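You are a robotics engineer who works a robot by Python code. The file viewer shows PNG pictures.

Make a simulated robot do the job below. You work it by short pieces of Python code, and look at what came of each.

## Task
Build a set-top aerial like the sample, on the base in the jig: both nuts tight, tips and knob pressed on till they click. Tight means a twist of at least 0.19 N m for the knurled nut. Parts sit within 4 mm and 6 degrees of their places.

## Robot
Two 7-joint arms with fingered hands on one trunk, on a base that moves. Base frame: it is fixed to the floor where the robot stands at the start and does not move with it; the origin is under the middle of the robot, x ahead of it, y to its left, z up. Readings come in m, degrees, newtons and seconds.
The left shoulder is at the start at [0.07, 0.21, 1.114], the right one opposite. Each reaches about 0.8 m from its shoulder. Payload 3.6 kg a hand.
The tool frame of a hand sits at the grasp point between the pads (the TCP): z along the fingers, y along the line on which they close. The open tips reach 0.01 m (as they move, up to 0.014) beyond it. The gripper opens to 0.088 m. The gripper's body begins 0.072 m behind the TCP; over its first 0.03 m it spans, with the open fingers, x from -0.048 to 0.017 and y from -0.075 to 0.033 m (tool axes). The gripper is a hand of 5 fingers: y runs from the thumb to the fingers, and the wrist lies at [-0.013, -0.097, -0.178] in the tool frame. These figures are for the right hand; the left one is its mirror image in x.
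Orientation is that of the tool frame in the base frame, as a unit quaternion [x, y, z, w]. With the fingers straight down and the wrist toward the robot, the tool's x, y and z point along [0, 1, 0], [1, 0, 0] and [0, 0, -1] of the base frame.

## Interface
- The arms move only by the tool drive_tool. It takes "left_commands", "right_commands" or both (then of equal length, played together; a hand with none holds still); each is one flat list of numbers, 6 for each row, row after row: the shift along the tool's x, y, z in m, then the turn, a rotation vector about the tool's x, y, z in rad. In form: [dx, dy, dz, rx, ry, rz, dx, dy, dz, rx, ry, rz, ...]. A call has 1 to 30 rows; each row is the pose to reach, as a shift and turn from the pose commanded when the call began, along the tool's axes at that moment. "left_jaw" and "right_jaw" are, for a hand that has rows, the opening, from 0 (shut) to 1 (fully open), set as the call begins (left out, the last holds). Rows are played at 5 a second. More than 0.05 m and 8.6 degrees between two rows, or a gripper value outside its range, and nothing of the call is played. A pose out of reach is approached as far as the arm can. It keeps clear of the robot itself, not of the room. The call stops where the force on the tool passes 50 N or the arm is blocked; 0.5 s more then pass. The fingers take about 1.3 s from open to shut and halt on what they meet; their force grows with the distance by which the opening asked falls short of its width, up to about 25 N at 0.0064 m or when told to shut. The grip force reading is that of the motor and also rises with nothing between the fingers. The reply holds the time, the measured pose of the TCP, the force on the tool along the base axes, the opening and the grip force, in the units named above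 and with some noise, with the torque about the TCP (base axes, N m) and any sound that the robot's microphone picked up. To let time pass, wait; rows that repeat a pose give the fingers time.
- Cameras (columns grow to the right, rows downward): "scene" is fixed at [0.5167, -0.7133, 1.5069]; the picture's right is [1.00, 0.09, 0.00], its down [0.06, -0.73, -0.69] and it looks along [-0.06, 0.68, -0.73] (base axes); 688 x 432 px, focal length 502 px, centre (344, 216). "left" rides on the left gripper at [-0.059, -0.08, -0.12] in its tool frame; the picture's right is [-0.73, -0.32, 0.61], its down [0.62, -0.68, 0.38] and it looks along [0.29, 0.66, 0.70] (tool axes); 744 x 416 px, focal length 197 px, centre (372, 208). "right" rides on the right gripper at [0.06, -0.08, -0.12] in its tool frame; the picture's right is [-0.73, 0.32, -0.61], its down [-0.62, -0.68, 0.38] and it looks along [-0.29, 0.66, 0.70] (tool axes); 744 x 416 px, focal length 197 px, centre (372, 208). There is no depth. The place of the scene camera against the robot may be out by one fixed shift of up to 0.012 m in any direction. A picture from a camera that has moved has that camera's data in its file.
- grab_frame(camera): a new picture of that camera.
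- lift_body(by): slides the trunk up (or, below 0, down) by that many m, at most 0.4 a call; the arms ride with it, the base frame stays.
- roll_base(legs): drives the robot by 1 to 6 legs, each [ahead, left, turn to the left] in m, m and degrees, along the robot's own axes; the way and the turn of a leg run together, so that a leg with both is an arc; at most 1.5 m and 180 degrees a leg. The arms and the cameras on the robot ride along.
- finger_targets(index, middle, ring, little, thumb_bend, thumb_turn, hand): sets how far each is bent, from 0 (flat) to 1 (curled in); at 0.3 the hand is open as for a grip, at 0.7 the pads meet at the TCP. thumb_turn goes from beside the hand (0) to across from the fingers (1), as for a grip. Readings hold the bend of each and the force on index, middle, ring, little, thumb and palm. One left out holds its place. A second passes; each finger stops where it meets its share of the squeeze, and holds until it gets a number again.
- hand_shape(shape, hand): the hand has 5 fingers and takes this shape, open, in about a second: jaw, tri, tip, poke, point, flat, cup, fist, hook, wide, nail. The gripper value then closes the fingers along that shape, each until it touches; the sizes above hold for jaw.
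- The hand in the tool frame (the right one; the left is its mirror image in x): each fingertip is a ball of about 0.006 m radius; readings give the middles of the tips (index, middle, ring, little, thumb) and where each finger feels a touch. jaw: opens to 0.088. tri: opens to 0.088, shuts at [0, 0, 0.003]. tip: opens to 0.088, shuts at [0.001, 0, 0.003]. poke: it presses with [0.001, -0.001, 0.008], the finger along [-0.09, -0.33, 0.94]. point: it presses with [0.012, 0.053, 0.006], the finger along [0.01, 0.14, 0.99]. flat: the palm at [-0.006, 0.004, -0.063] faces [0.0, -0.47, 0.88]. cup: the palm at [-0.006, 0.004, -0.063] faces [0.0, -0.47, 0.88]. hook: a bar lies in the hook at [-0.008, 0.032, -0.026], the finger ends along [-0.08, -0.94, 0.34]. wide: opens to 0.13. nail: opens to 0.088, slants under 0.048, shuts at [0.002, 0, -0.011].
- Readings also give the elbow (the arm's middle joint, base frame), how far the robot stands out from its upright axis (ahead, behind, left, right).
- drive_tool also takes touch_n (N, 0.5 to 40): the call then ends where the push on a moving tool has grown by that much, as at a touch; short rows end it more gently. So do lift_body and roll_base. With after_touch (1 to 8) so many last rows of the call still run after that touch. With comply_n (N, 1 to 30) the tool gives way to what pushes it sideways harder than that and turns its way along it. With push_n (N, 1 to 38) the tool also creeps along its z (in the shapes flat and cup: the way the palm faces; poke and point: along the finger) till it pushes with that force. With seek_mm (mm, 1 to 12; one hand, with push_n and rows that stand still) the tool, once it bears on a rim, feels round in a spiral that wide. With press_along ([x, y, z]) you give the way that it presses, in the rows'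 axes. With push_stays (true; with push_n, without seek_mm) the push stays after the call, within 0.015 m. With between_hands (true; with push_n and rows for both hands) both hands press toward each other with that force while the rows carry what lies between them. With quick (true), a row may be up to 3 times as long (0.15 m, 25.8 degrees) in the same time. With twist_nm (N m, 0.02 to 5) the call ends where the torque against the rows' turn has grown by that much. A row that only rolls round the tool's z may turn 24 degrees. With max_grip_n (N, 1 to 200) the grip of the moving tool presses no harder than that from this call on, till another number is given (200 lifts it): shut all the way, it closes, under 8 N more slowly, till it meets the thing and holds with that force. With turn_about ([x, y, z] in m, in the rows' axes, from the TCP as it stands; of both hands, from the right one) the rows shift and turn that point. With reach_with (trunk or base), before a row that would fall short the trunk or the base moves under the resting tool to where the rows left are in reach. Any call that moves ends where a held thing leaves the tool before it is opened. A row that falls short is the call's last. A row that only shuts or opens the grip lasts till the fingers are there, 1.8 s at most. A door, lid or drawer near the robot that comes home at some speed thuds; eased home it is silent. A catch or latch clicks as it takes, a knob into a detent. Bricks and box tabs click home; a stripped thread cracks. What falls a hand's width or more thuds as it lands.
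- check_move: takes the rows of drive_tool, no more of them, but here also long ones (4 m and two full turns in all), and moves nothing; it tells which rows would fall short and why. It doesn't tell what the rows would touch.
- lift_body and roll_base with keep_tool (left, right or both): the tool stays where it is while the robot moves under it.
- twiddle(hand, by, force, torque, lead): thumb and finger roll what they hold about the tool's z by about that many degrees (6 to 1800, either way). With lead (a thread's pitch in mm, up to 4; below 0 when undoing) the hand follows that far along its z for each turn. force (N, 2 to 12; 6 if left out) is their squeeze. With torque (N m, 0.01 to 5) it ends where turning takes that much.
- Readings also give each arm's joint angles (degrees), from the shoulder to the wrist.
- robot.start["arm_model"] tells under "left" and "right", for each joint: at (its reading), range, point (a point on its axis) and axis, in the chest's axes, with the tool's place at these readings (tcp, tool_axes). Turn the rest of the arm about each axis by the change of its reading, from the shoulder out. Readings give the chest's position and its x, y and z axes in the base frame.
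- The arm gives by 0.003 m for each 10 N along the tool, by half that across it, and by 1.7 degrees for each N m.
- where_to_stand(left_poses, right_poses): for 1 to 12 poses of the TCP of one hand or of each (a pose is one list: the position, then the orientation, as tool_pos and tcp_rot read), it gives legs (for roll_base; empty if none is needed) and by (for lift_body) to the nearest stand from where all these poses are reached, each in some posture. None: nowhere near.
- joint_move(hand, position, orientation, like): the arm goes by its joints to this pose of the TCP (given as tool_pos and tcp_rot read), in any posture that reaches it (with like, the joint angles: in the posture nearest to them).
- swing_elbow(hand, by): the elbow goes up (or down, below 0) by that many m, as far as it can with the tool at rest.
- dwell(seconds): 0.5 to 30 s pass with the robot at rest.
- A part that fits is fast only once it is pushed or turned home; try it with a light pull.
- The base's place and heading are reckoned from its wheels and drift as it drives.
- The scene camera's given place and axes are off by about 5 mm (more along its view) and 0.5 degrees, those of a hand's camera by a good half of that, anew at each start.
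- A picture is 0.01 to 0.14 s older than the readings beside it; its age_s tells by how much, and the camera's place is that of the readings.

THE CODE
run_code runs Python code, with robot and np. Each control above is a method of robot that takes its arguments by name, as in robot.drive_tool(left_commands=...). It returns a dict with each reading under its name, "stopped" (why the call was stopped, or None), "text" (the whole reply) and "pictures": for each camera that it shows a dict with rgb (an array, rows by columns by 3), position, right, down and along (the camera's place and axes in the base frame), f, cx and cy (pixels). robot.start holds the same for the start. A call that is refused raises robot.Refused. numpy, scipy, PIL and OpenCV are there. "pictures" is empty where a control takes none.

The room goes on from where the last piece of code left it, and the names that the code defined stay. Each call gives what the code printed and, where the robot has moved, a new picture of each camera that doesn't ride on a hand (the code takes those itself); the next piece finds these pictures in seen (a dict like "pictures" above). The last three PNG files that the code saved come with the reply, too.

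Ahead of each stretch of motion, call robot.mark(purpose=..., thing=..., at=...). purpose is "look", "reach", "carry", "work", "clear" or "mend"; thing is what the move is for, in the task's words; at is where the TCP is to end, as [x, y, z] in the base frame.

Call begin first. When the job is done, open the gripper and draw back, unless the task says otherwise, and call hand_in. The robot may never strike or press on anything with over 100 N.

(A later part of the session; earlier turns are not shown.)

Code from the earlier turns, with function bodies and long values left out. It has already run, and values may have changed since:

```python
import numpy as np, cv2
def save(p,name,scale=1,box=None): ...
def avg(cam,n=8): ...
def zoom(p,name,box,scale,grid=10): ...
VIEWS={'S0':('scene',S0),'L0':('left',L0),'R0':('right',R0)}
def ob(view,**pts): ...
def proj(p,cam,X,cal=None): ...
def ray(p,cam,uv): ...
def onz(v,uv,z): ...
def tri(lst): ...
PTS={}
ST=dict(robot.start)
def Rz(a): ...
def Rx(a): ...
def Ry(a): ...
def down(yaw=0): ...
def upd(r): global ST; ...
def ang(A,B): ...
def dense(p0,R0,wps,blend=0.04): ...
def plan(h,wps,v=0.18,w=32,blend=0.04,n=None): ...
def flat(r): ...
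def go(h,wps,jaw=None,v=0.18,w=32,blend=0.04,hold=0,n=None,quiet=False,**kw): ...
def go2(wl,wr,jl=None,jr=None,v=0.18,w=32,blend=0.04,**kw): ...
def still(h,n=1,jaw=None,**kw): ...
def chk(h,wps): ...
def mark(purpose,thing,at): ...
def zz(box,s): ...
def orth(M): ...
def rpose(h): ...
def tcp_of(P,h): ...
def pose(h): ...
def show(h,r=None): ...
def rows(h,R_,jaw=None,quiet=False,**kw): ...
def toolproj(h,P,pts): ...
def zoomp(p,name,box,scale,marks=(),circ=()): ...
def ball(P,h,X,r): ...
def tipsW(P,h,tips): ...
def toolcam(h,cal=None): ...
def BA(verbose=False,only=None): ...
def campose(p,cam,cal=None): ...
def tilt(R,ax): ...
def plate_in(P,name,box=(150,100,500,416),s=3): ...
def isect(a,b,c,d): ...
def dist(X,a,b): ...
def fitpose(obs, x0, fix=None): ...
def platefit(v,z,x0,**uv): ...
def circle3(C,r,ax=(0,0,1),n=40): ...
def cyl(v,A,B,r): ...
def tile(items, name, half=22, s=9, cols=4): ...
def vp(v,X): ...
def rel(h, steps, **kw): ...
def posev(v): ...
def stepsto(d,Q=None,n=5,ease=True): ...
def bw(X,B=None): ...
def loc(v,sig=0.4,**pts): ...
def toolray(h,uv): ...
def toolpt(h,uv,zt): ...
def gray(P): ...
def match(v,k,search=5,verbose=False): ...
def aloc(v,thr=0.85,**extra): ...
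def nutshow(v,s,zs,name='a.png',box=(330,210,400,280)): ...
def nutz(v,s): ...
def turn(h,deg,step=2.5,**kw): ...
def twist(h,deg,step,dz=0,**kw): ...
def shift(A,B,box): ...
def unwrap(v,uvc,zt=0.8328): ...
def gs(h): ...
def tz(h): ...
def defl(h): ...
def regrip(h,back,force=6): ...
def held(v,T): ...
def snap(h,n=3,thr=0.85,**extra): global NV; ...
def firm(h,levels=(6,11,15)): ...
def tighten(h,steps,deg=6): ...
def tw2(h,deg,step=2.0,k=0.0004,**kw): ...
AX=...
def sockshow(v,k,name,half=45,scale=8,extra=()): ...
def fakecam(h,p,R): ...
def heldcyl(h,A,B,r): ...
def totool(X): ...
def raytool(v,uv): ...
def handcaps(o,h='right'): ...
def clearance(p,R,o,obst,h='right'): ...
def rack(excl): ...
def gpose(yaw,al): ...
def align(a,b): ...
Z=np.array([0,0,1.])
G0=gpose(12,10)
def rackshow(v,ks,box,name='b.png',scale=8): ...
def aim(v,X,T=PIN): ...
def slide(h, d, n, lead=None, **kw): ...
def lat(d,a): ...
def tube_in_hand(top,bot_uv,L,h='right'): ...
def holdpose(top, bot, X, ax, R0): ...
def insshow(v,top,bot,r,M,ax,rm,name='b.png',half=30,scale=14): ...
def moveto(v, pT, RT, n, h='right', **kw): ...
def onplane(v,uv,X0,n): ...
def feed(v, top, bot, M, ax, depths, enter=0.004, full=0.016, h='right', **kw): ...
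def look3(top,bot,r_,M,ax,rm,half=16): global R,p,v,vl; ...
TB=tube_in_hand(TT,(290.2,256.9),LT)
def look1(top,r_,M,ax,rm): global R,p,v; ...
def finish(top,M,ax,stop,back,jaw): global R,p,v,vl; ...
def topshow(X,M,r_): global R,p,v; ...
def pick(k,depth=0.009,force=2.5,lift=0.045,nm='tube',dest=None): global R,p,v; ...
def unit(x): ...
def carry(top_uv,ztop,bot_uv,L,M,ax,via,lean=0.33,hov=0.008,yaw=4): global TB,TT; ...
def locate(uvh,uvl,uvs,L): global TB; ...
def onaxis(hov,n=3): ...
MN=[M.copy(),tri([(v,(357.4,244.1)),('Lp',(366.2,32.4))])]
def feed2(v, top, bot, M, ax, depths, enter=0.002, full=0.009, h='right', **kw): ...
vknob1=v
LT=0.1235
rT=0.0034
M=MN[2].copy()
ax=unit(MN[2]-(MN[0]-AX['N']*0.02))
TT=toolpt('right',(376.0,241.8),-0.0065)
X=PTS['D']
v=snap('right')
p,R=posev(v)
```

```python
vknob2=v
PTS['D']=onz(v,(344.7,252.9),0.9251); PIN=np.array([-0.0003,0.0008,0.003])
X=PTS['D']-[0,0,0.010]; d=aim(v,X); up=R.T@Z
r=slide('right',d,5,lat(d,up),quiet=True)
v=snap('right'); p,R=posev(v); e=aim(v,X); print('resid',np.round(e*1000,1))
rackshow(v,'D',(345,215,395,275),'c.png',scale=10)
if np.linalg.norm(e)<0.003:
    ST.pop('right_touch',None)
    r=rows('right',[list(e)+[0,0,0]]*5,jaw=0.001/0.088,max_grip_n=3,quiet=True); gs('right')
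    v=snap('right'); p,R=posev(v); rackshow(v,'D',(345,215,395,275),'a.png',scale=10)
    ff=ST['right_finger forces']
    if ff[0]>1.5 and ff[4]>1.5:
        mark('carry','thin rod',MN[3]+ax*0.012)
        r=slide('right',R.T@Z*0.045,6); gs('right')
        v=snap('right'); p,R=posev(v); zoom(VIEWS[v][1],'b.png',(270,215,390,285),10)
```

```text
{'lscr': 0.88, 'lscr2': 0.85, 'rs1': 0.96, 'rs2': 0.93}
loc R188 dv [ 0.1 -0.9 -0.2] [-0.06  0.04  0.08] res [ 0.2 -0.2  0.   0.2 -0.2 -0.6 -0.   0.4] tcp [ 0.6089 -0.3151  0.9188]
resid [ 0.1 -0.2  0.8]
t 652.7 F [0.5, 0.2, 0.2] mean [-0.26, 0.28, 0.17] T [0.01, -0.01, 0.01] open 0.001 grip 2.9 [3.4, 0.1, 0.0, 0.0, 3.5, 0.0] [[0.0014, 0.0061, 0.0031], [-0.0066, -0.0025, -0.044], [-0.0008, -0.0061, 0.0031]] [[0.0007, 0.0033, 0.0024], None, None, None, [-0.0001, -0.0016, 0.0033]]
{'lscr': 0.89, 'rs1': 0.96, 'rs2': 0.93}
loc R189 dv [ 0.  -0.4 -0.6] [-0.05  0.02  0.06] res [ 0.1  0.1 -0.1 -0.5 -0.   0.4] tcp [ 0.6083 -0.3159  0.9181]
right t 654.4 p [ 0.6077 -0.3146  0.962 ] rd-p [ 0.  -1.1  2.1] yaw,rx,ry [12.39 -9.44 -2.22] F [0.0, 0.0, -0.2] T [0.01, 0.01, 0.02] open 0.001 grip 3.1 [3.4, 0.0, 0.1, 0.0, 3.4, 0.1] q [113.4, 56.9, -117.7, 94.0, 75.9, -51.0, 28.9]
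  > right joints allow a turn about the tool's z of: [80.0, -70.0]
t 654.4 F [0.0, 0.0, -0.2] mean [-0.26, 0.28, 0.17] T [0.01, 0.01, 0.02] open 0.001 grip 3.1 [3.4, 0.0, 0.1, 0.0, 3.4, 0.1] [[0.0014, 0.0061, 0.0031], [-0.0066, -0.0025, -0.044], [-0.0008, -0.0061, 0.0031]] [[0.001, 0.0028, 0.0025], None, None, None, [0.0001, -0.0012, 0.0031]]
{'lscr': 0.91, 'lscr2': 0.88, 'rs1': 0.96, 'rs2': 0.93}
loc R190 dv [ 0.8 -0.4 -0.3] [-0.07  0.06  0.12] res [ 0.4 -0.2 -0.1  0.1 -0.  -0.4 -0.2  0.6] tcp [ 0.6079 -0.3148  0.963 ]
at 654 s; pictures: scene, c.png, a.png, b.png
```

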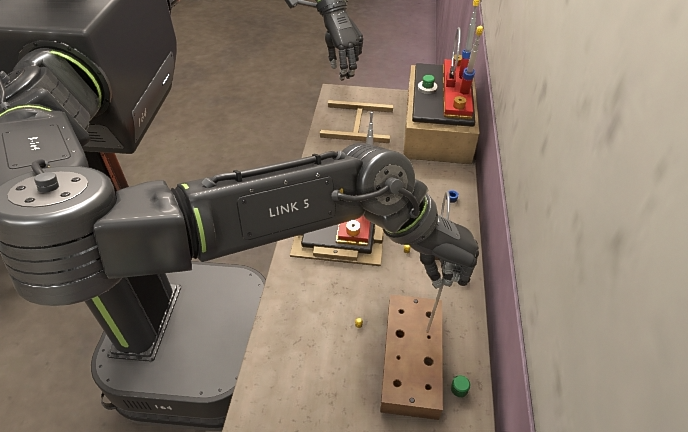

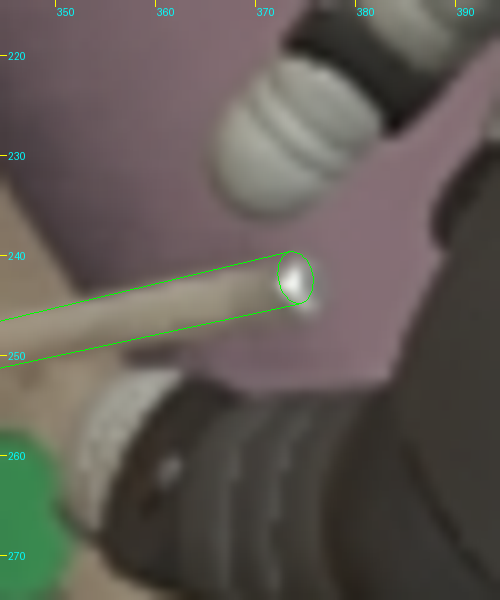

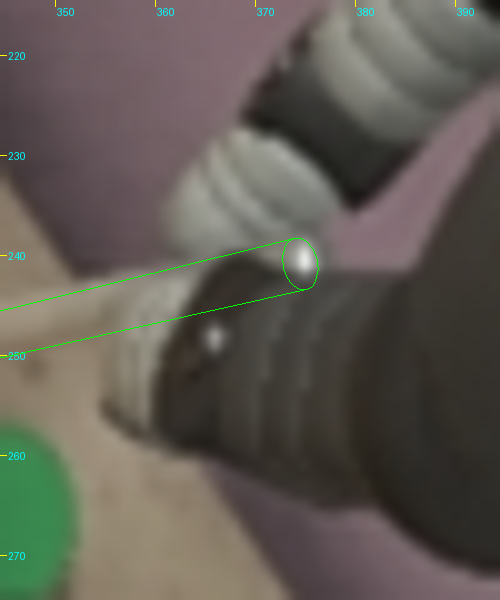

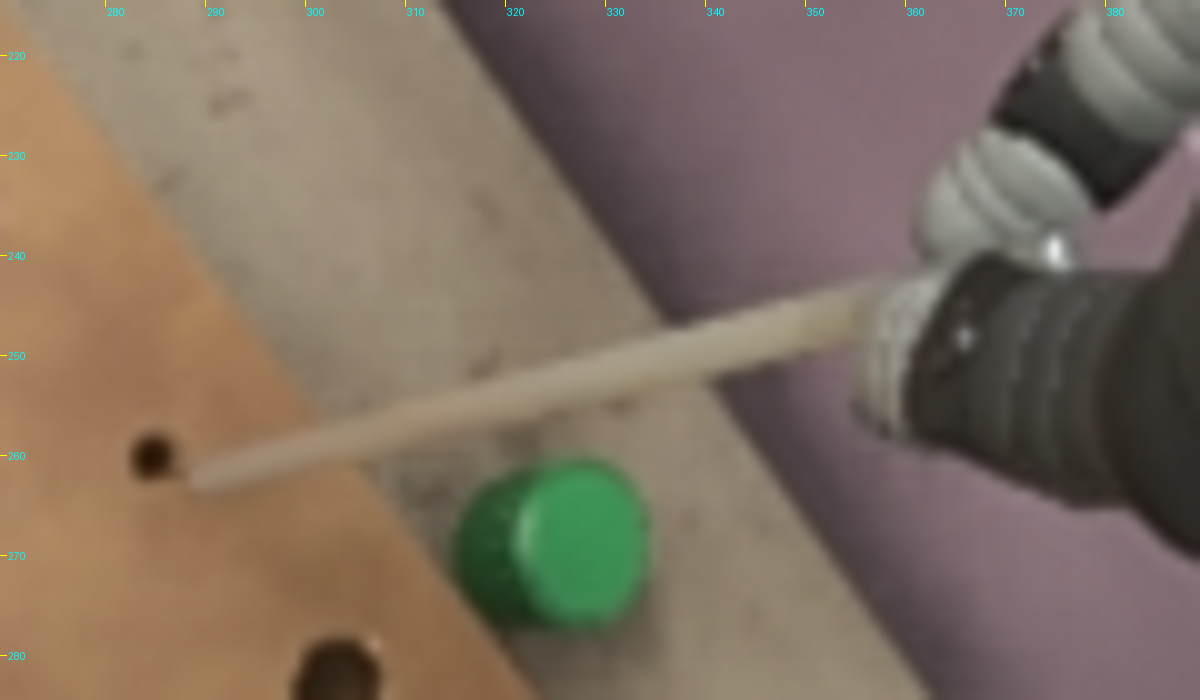

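```python
LT=0.1385; rT=0.002; M=MN[3].copy(); ax=unit(MN[3]-(MN[0]-AX['N']*0.02)); print(ax)
carry((375.2,239.8),-0.007,(290.0,262.0),LT,M,ax,[((0.585,-0.295,1.01),0.02),((0.515,-0.17,1.11),0.6)],lean=0.35,hov=0.009,yaw=8)
look3(TT,TB,rT,M,ax,0.0034,half=12)
```

```text
[-0.011  -0.2178  0.9759]
[-0.0009  0.0027 -0.007 ] [ 0.0229 -0.0015  0.1294]
[ 0.4911 -0.1006  1.0913]
right t 658.1 p [ 0.4921 -0.1022  1.0909] rd-p [-0.7  1.4  1.7] yaw,rx,ry [ 7.96 -5.46 -3.42] F [-0.2, 0.3, 0.5] T [-0.04, 0.02, 0.0] open 0.001 grip 2.8 [3.3, 0.0, 0.0, 0.1, 3.2, 0.1] q [138.0, 36.5, -115.7, 116.8, 86.2, -68.0, 70.1]
  > right joints allow a turn about the tool's z of: [80.0, -110.0]
t 658.1 F [-0.2, 0.3, 0.5] mean [-0.26, 0.28, 0.17] T [-0.04, 0.02, 0.0] open 0.001 grip 2.8 [3.3, 0.0, 0.0, 0.1, 3.2, 0.1] [[0.0014, 0.0061, 0.0031], [-0.0066, -0.0025, -0.044], [-0.0008, -0.0061, 0.0031]] [[0.0008, 0.0028, 0.0029], None, None, None, [-0.0001, -0.0006, 0.003]]
{'scrN': 0.91, 'scrF': 0.95, 'lscr': 0.92, 'lscr2': 0.92, 'rs1': 0.97, 'rs2': 0.97}
loc R191 dv [-0.1  0.3 -1. ] [-0.07 -0.03  0.04] res [ 0.1  0.2 -0.1 -0.1  0.2 -0.4  0.   0.1 -0.3 -0.1 -0.   0.4] tcp [ 0.491  -0.1021  1.0912]
bot [ 0.  -2.  -0.4] 9.3 top [ 0.9 17.8  4. ]
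at 658 s; pictures: scene, a.png, b.png
```

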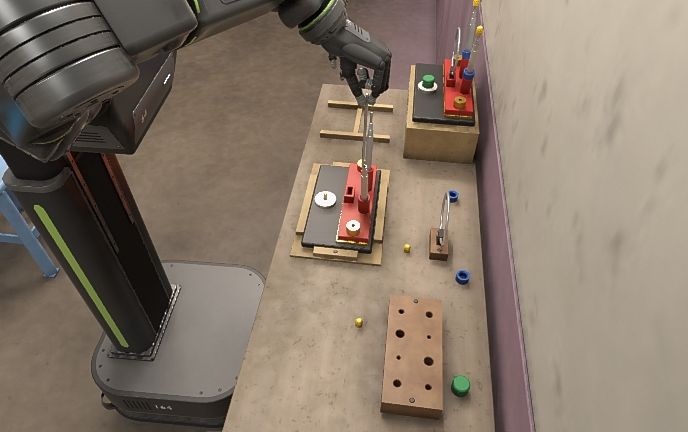

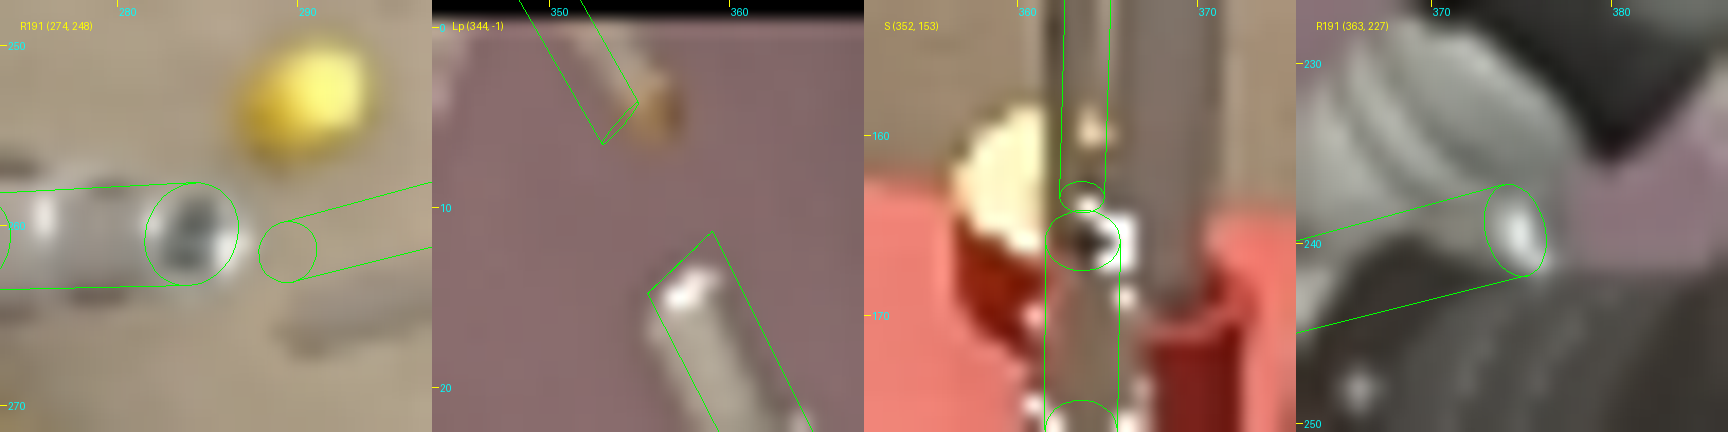

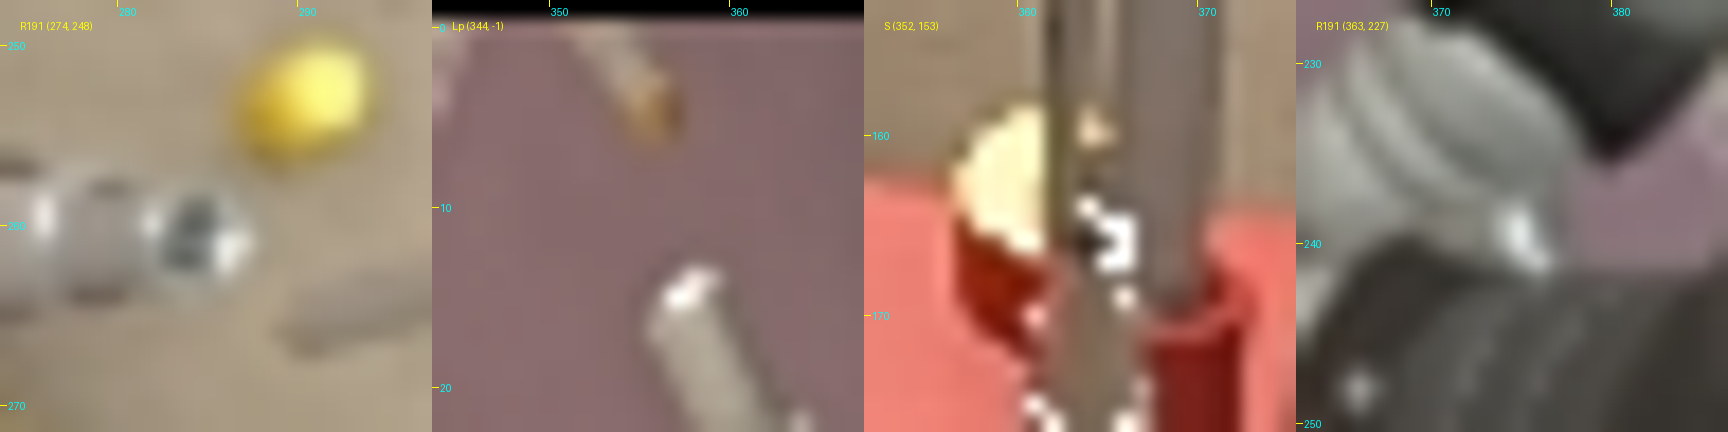

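```python
TT=toolpt('right',(375.2,240.3),-0.007); WT=p+R@TT
X=tri([(v,(291.2,265.9)),('Lp',(356.0,2.7))]); TB=tube_in_hand(TT,(291.2,265.9),LT); print(X,p+R@TB,np.linalg.norm(X-WT))
TB=(TB+R.T@(X-p))/2; X=p+R@TB; print('off',np.round(lat(X-M,ax)*1000,1),round((X-M)@ax*1000,1))
onaxis(0.0055); look3(TT,TB,rT,M,ax,0.0034,half=12)
```

```text
[ 0.4914 -0.0961  0.9608] [ 0.4917 -0.0963  0.96  ] 0.1377774135772158
off [-2.4 -6.  -1.4] 10.4
right t 659.2 p [ 0.4945 -0.0943  1.0881] rd-p [-0.5  0.4  1.7] yaw,rx,ry [ 7.91 -5.52 -3.24] F [-0.7, 0.0, -0.5] T [0.03, 0.0, 0.02] open 0.001 grip 2.4 [3.3, 0.1, 0.0, 0.0, 3.4, 0.0] q [137.2, 35.1, -115.5, 116.1, 85.8, -67.9, 71.0]
  > right joints allow a turn about the tool's z of: [80.0, -110.0]
{'scrN': 0.92, 'scrF': 0.96, 'lscr': 0.92, 'lscr2': 0.94, 'rs1': 0.97, 'rs2': 0.94}
loc R192 dv [ 0.1  0.1 -0.4] [-0.03 -0.01  0.02] res [ 0.1  0.3 -0.  -0.   0.2 -0.2 -0.  -0.2 -0.1 -0.3 -0.1  0.4] tcp [ 0.4941 -0.0944  1.0884]
bot [0.3 0.7 0.2] 5.9 top [ 3.6 24.4  5.5]
at 659 s; pictures: scene, a.png, b.png
```

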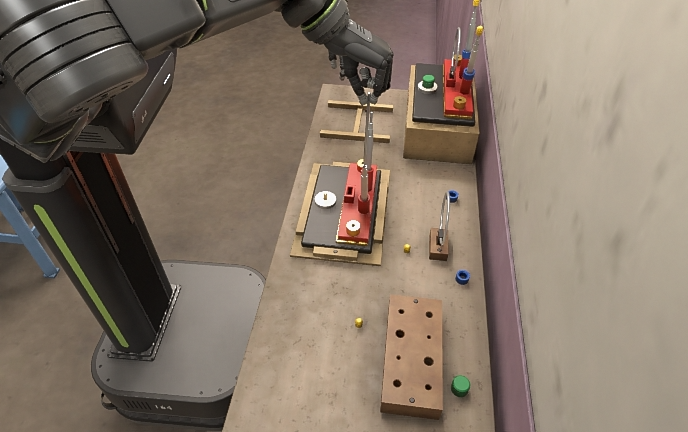

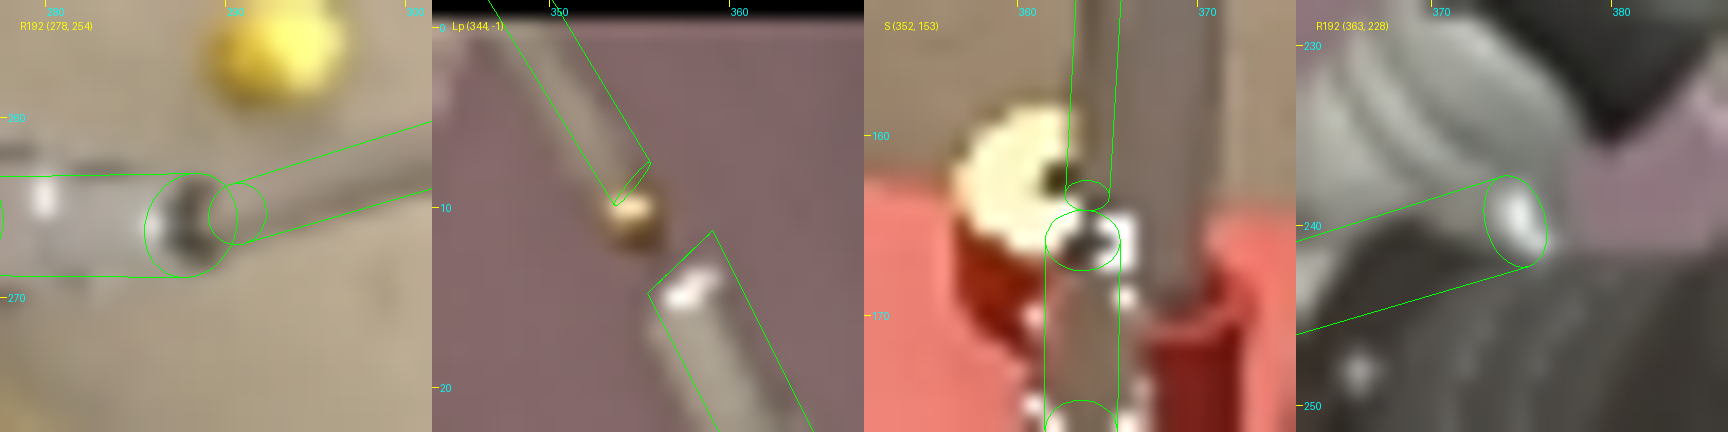

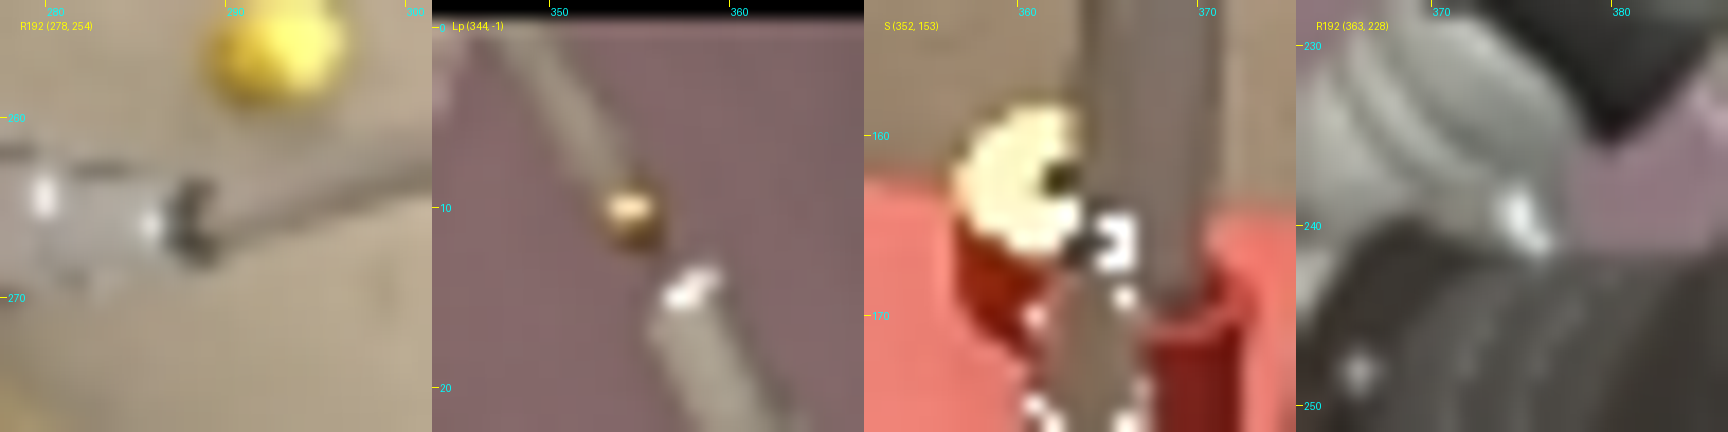

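```python
r=feed2(v,TT,TB,M,ax,[-0.0035,-0.001,0.001,0.0022,0.0035,0.005,0.0065,0.0095,0.015,0.023],enter=0.0022,full=0.0095,touch_n=2.5); gs('right')
look1(TT,rT,M,ax,0.0034)
```

```text
right t 662.1 p [ 0.4906 -0.1115  1.0565] rd-p [2.  1.1 1.9] yaw,rx,ry [ 7.01  4.69 -4.46] F [-0.4, -0.2, 0.5] T [0.01, 0.0, 0.01] open 0.001 grip 3.0 [3.3, 0.0, 0.1, 0.1, 3.2, 0.0] q [134.0, 44.8, -118.0, 123.3, 77.5, -59.3, 77.6]
  > right joints allow a turn about the tool's z of: [90.0, -120.0]
t 662.1 F [-0.4, -0.2, 0.5] mean [-0.26, 0.28, 0.17] T [0.01, 0.0, 0.01] open 0.001 grip 3.0 [3.3, 0.0, 0.1, 0.1, 3.2, 0.0] [[0.0014, 0.0061, 0.0031], [-0.0066, -0.0025, -0.044], [-0.0008, -0.0061, 0.0031]] [[0.0006, 0.0032, 0.0022], None, None, None, [0.0007, -0.0016, 0.0036]]
{'scrN': 0.93, 'scrF': 0.96, 'lscr': 0.91, 'lscr2': 0.93, 'rs1': 0.97, 'rs2': 0.97}
loc R193 dv [-0.2 -0.8 -0.1] [0.03 0.02 0.09] res [-0.1 -0.1 -0.   0.   0.2 -0.6  0.1 -0.1 -0.3  0.   0.   0.4] tcp [ 0.491  -0.1108  1.0569]
top [0.1 0.9 0.2] 114.9
at 662 s; pictures: scene, b.png
```

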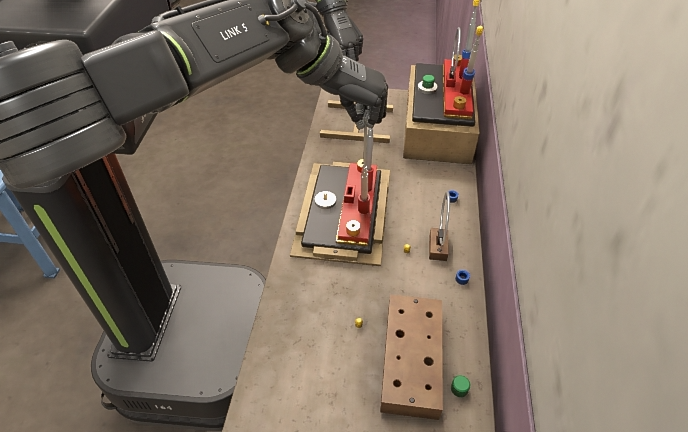

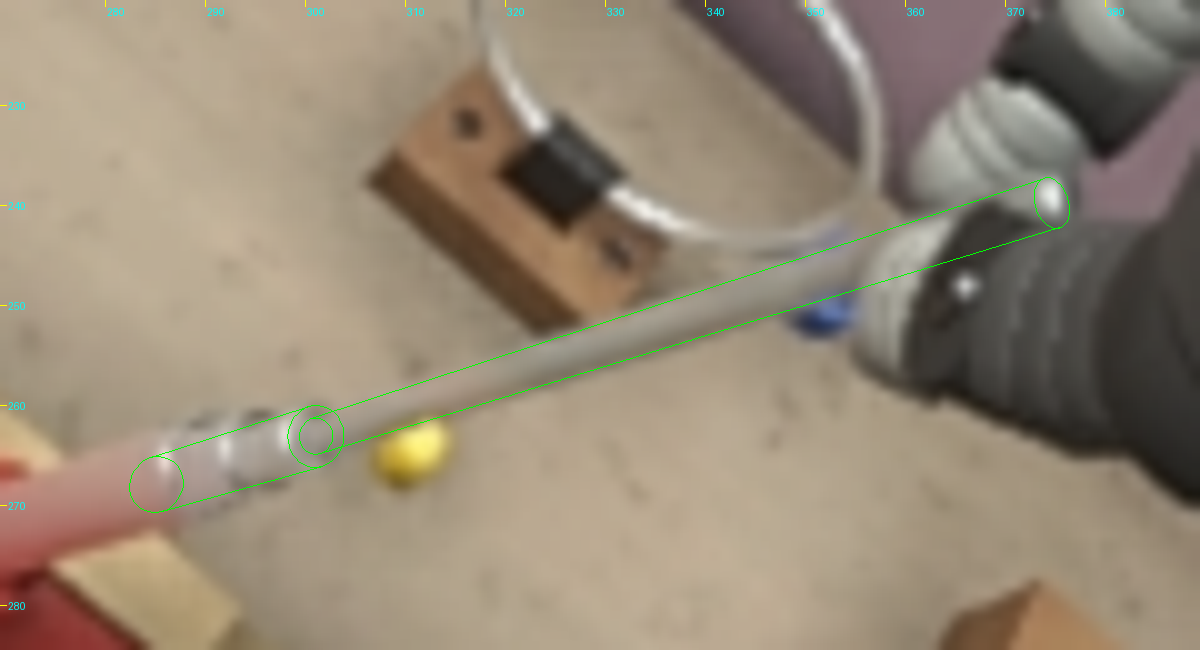

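```python
finish(TT,M,ax,0.0235,0.035,0.032)
topshow(M+ax*0.020,M,rT)
save(VIEWS[v][1],'b.png',2)
```

```text
right t 664.2 p [ 0.4926 -0.0917  0.9672] rd-p [-0.1 -0.9  0.6] yaw,rx,ry [ 7.06  4.78 -4.58] F [0.3, 0.1, -0.8] T [0.0, 0.01, -0.01] open 0.001 grip 2.7 [3.4, 0.0, 0.1, 0.0, 3.4, 0.0] q [122.6, 40.5, -122.2, 126.3, 58.5, -57.0, 92.6]
  > right joints allow a turn about the tool's z of: [110.0, -40.0]
t 664.2 F [0.3, 0.1, -0.8] mean [-0.26, 0.28, 0.17] T [0.0, 0.01, -0.01] open 0.001 grip 2.7 [3.4, 0.0, 0.1, 0.0, 3.4, 0.0] [[0.0014, 0.0061, 0.0031], [-0.0066, -0.0025, -0.044], [-0.0008, -0.0061, 0.0031]] [[0.0011, 0.0026, 0.003], None, None, None, [0.0004, -0.0011, 0.003]]
right t 667.1 p [ 0.4916 -0.1002  1.0033] rd-p [0.4 0.2 1.4] yaw,rx,ry [ 7.    4.77 -4.57] F [0.0, 0.1, 0.0] T [-0.01, 0.02, 0.03] open 0.0303 grip 0.1 [0.0, 0.1, 0.1, 0.0, 0.0, 0.0] q [127.9, 42.4, -121.1, 125.8, 66.3, -57.1, 86.8]
  > right joints allow a turn about the tool's z of: [110.0, -130.0]
{'scrN': 0.94, 'scrF': 0.95, 'lscr': 0.95, 'lscr2': 0.9, 'rs1': 0.97, 'rs2': 0.96}
loc R194 dv [-0.3  0.1  0.3] [-0.01 -0.    0.02] res [ 0.2  0.1  0.1  0.1 -0.1 -0.5 -0.1 -0.2 -0.3 -0.1 -0.   0.4] tcp [ 0.4917 -0.1001  1.0028]
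at 667 s; pictures: scene, a.png, b.png
```

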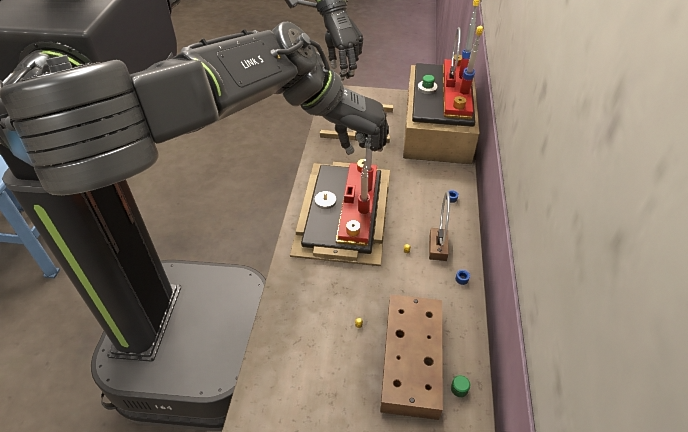

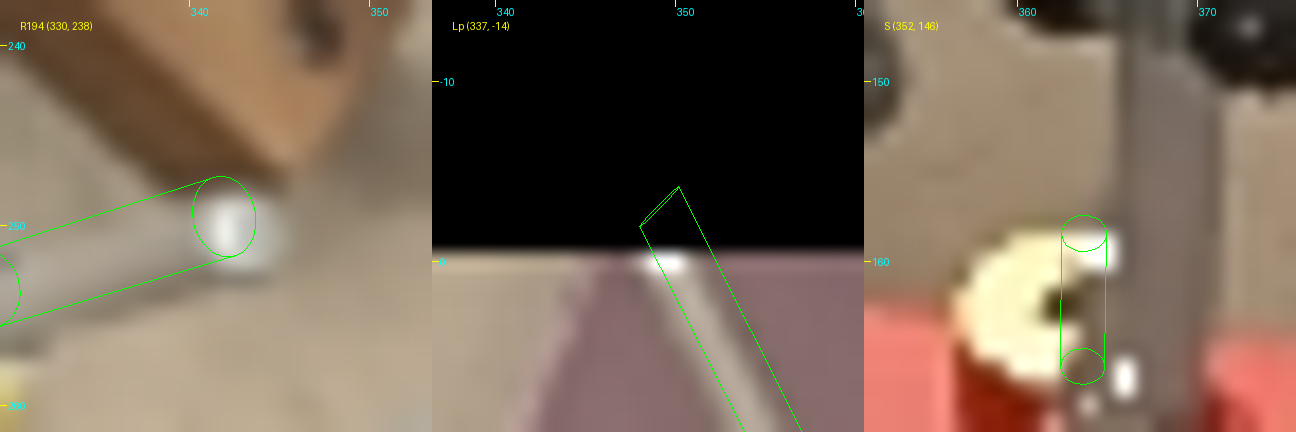

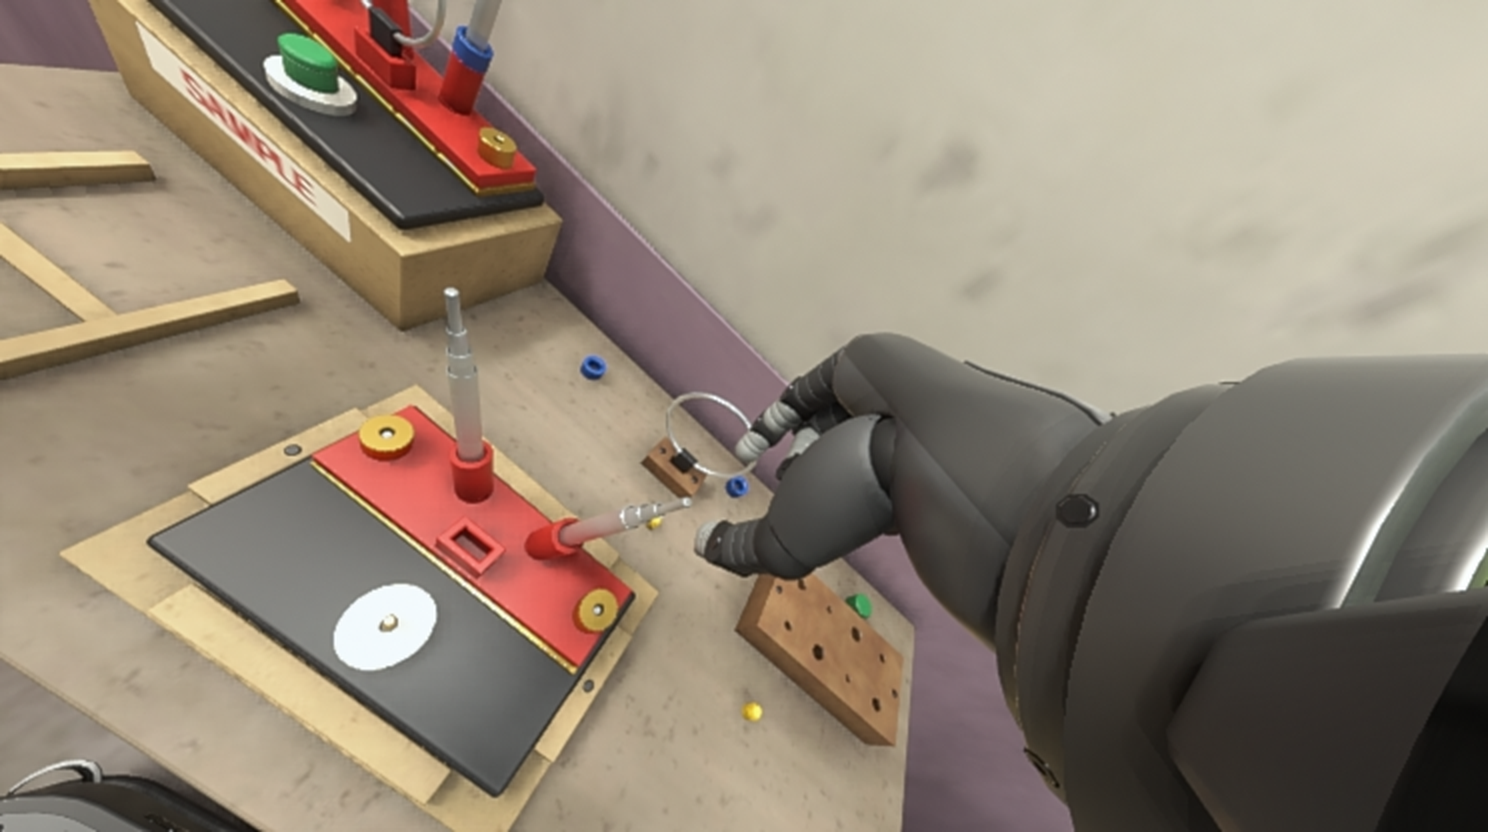

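```python
vA=v
MN.append(tri([(v,(343.1,251.0)),('S',(364.9,159.6))])); print(MN[4],(MN[4]-MN[3])@ax,(MN[4]-MN[0])@ax); axN=ax.copy()
print('table edge',onz(v,(272.5,140),0.78),onz(v,(457.5,312.5),0.78))
zoom(VIEWS['S'][1],'a.png',(430,150,550,432),4)
zoom(VIEWS[v][1],'b.png',(240,40,470,330),4)
```

```text
[ 0.4946 -0.0933  0.9703] 0.01943675008810019 0.11395549905267048
table edge [0.7243 0.1374 0.78  ] [ 0.7036 -0.4836  0.78  ]
at 667 s; pictures: a.png, b.png
```

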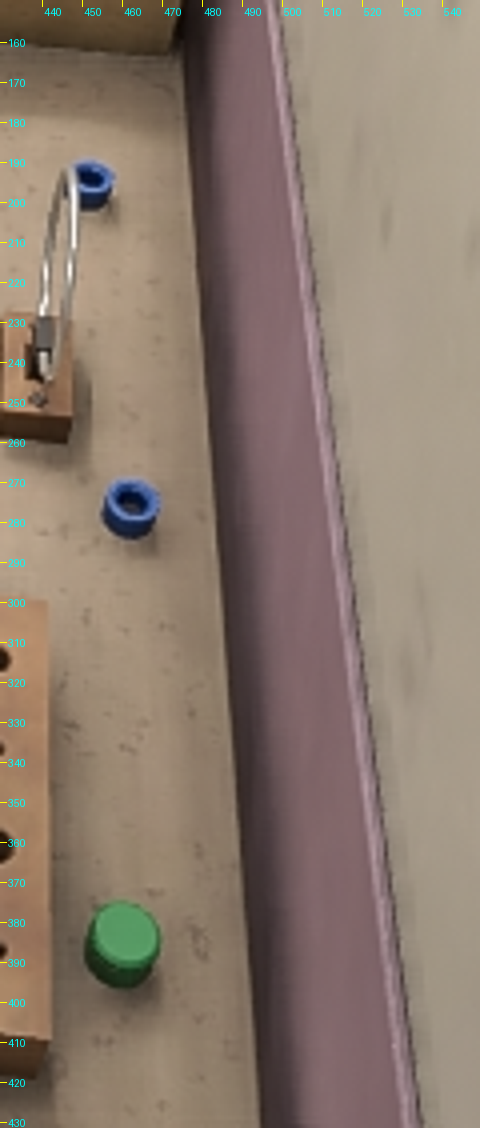

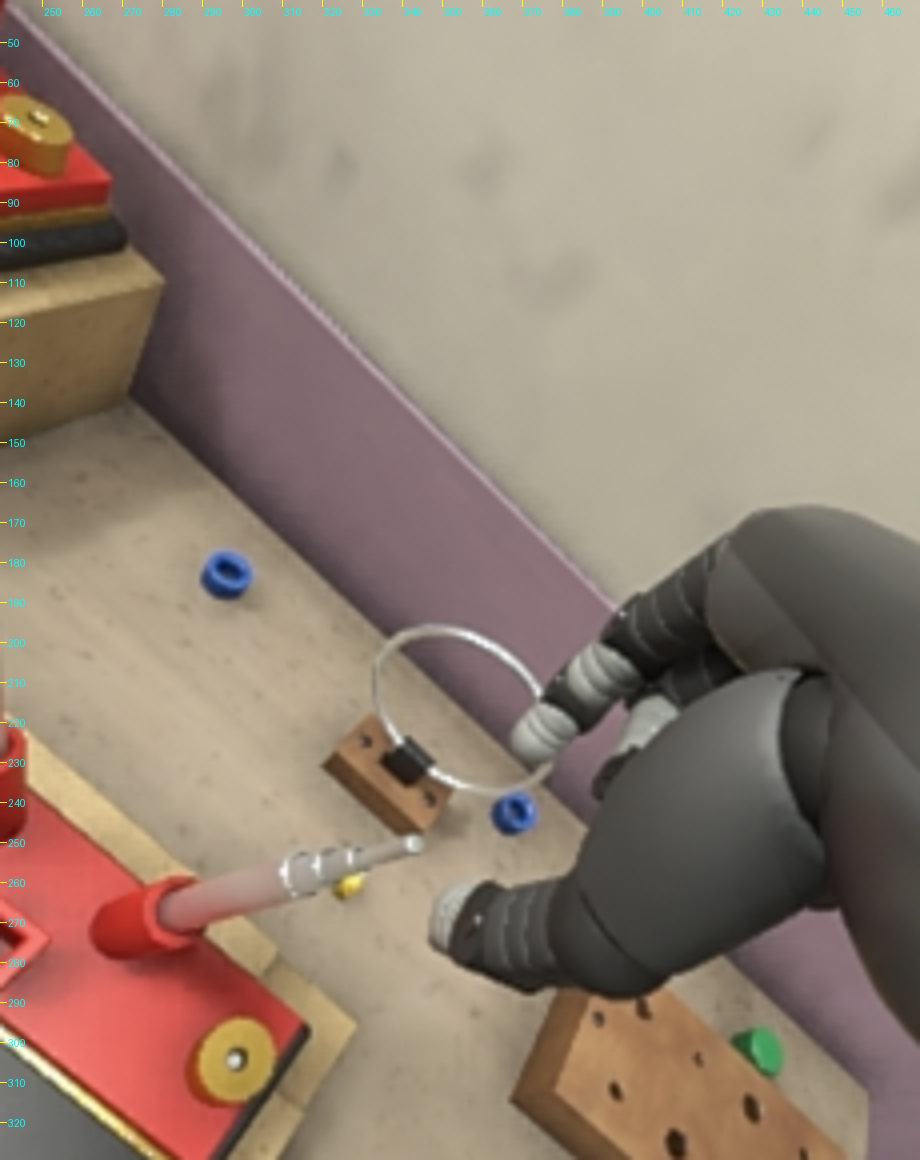

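```python
def plane_of(v,a,b):
    cam,P=VIEWS[v]; o,d1=ray(P,cam,a); o,d2=ray(P,cam,b); return o,unit(np.cross(d1,d2))
o,n=plane_of('S',(430+268/4,150+0/4),(430+410/4,150+1128/4))
for uv in ((240+10/4,40+12/4),(240+612/4,40+607/4)): print('rail',onplane(vA,uv,o,n))
print('edge scene',onz('S',(430+185/4,150+60/4),0.78),onz('S',(430+260/4,150+1128/4),0.78))
K=tri([(vknob1,(303.4,226.5)),('R190',(327.7,268.9)),('S',(460.8,383.0))]); print('knob',K)
VIEWS['S14']=VIEWS['S']
items=[(vv,vp(vv,K),cyl(vv,K,[K[0],K[1],0.78],0.012)) for vv in (vknob1,'R190','R150','S14')]
c2=PTS['col2']; c1=PTS['col1']
items+=[(vv,vp(vv,c2),cyl(vv,c2,[c2[0],c2[1],0.78],0.011)) for vv in ('R125','R149','R194','S14')]
items+=[(vv,vp(vv,c1),cyl(vv,c1,[c1[0],c1[1],0.78],0.011)) for vv in ('R118','R129','L112','S14')]
tile(items,'a.png',half=18,s=10,cols=4)
```

```text
rail [0.7454 0.2607 0.8957]
rail [ 0.7299 -0.1301  0.897 ]
edge scene [0.7288 0.134  0.78  ] [ 0.7035 -0.4348  0.78  ]
knob [ 0.6578 -0.3743  0.7957]
at 667 s; pictures: a.png
```

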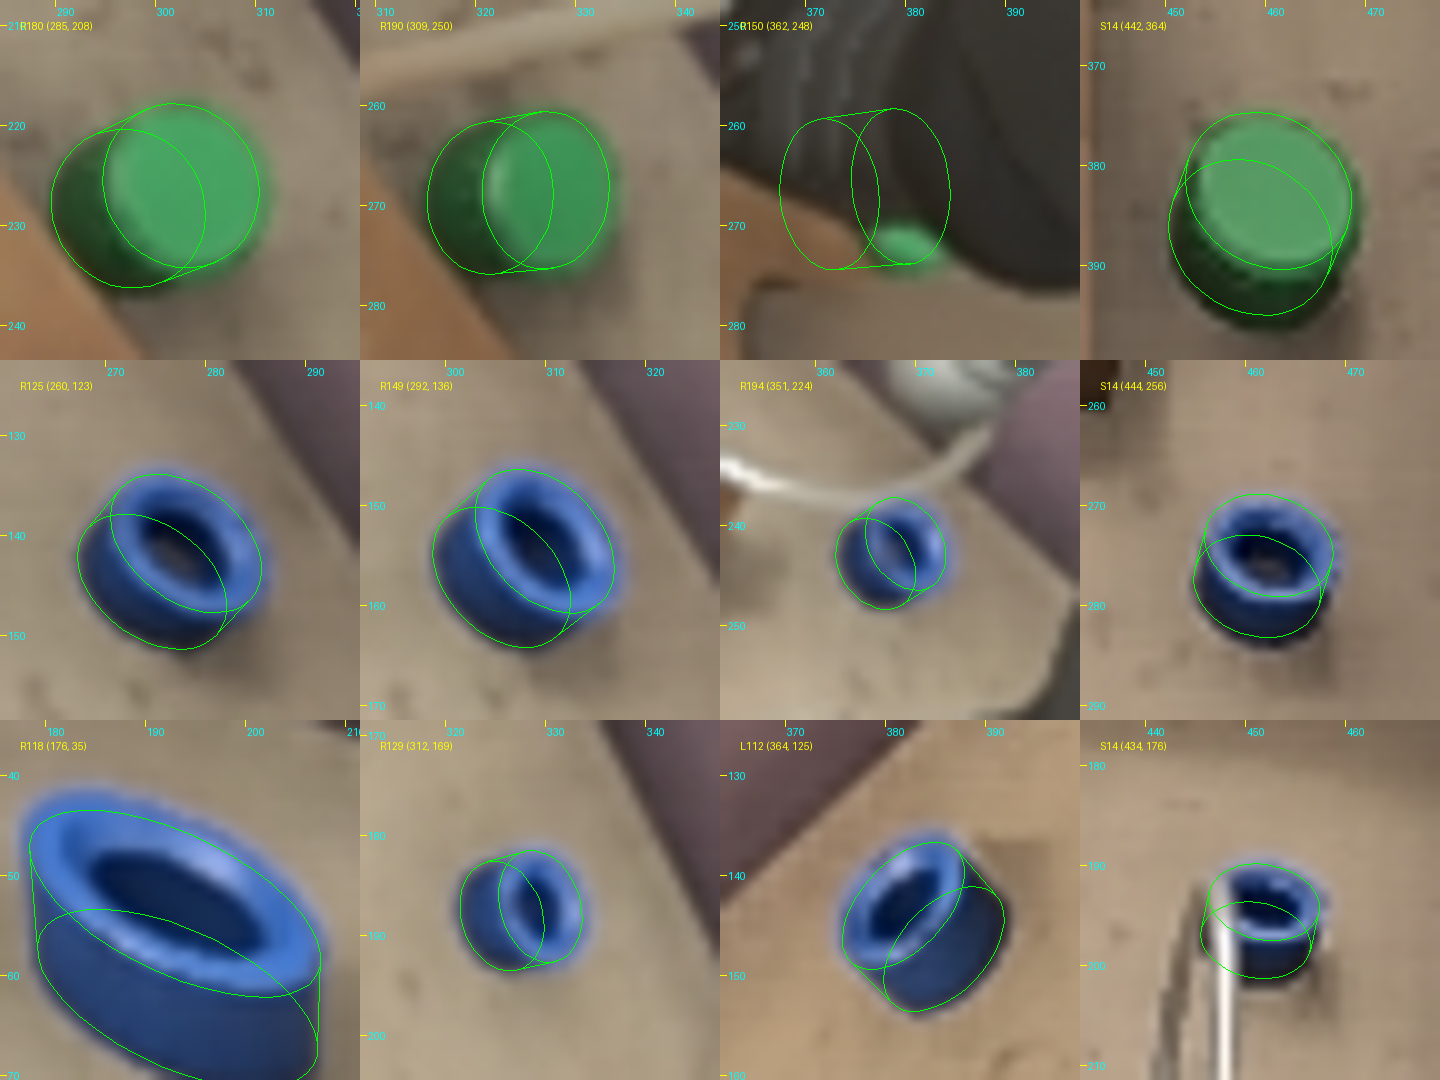

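```python
RJ=Rz(-2.4)
def boxc(c,dx,dy,z0,z1,Rm=None):
    Rm=RJ if Rm is None else Rm
    q=[np.array(c)*[1,1,0]+Rm@np.array([sx*dx,sy*dy,0]) for sx,sy in ((1,1),(1,-1),(-1,-1),(-1,1),(1,1))]
    top=np.array([x+[0,0,z1] for x in q]); bot=np.array([x+[0,0,z0] for x in q])
    return [top,bot]+[np.array([a,b]) for a,b in zip(top,bot)]
def ringc(c,r,n):
    n=unit(n); a=unit(np.cross(n,Z)); b=np.cross(a,n); t=np.linspace(0,2*np.pi,60)[:,None]; return np.array(c)+r*(np.cos(t)*a+np.sin(t)*b)
LC=np.array([0.6375,-0.1043,0.0]); 
def loopm(LC,zc=0.858,rr=0.043,zt=0.819): return boxc(LC,0.004,0.010,0.798,zt)+[ringc(LC+[0,0,zc],rr,RJ@[1,0,0])]
items=[(vv,vp(vv,LC+[0,0,0.85]),[vp(vv,c) for c in loopm(LC)]) for vv in ('R118','R125','R178','L112','R149','S14')]
tile(items,'a.png',half=60,s=5,cols=3)
```

```text
at 667 s; pictures: a.png
```

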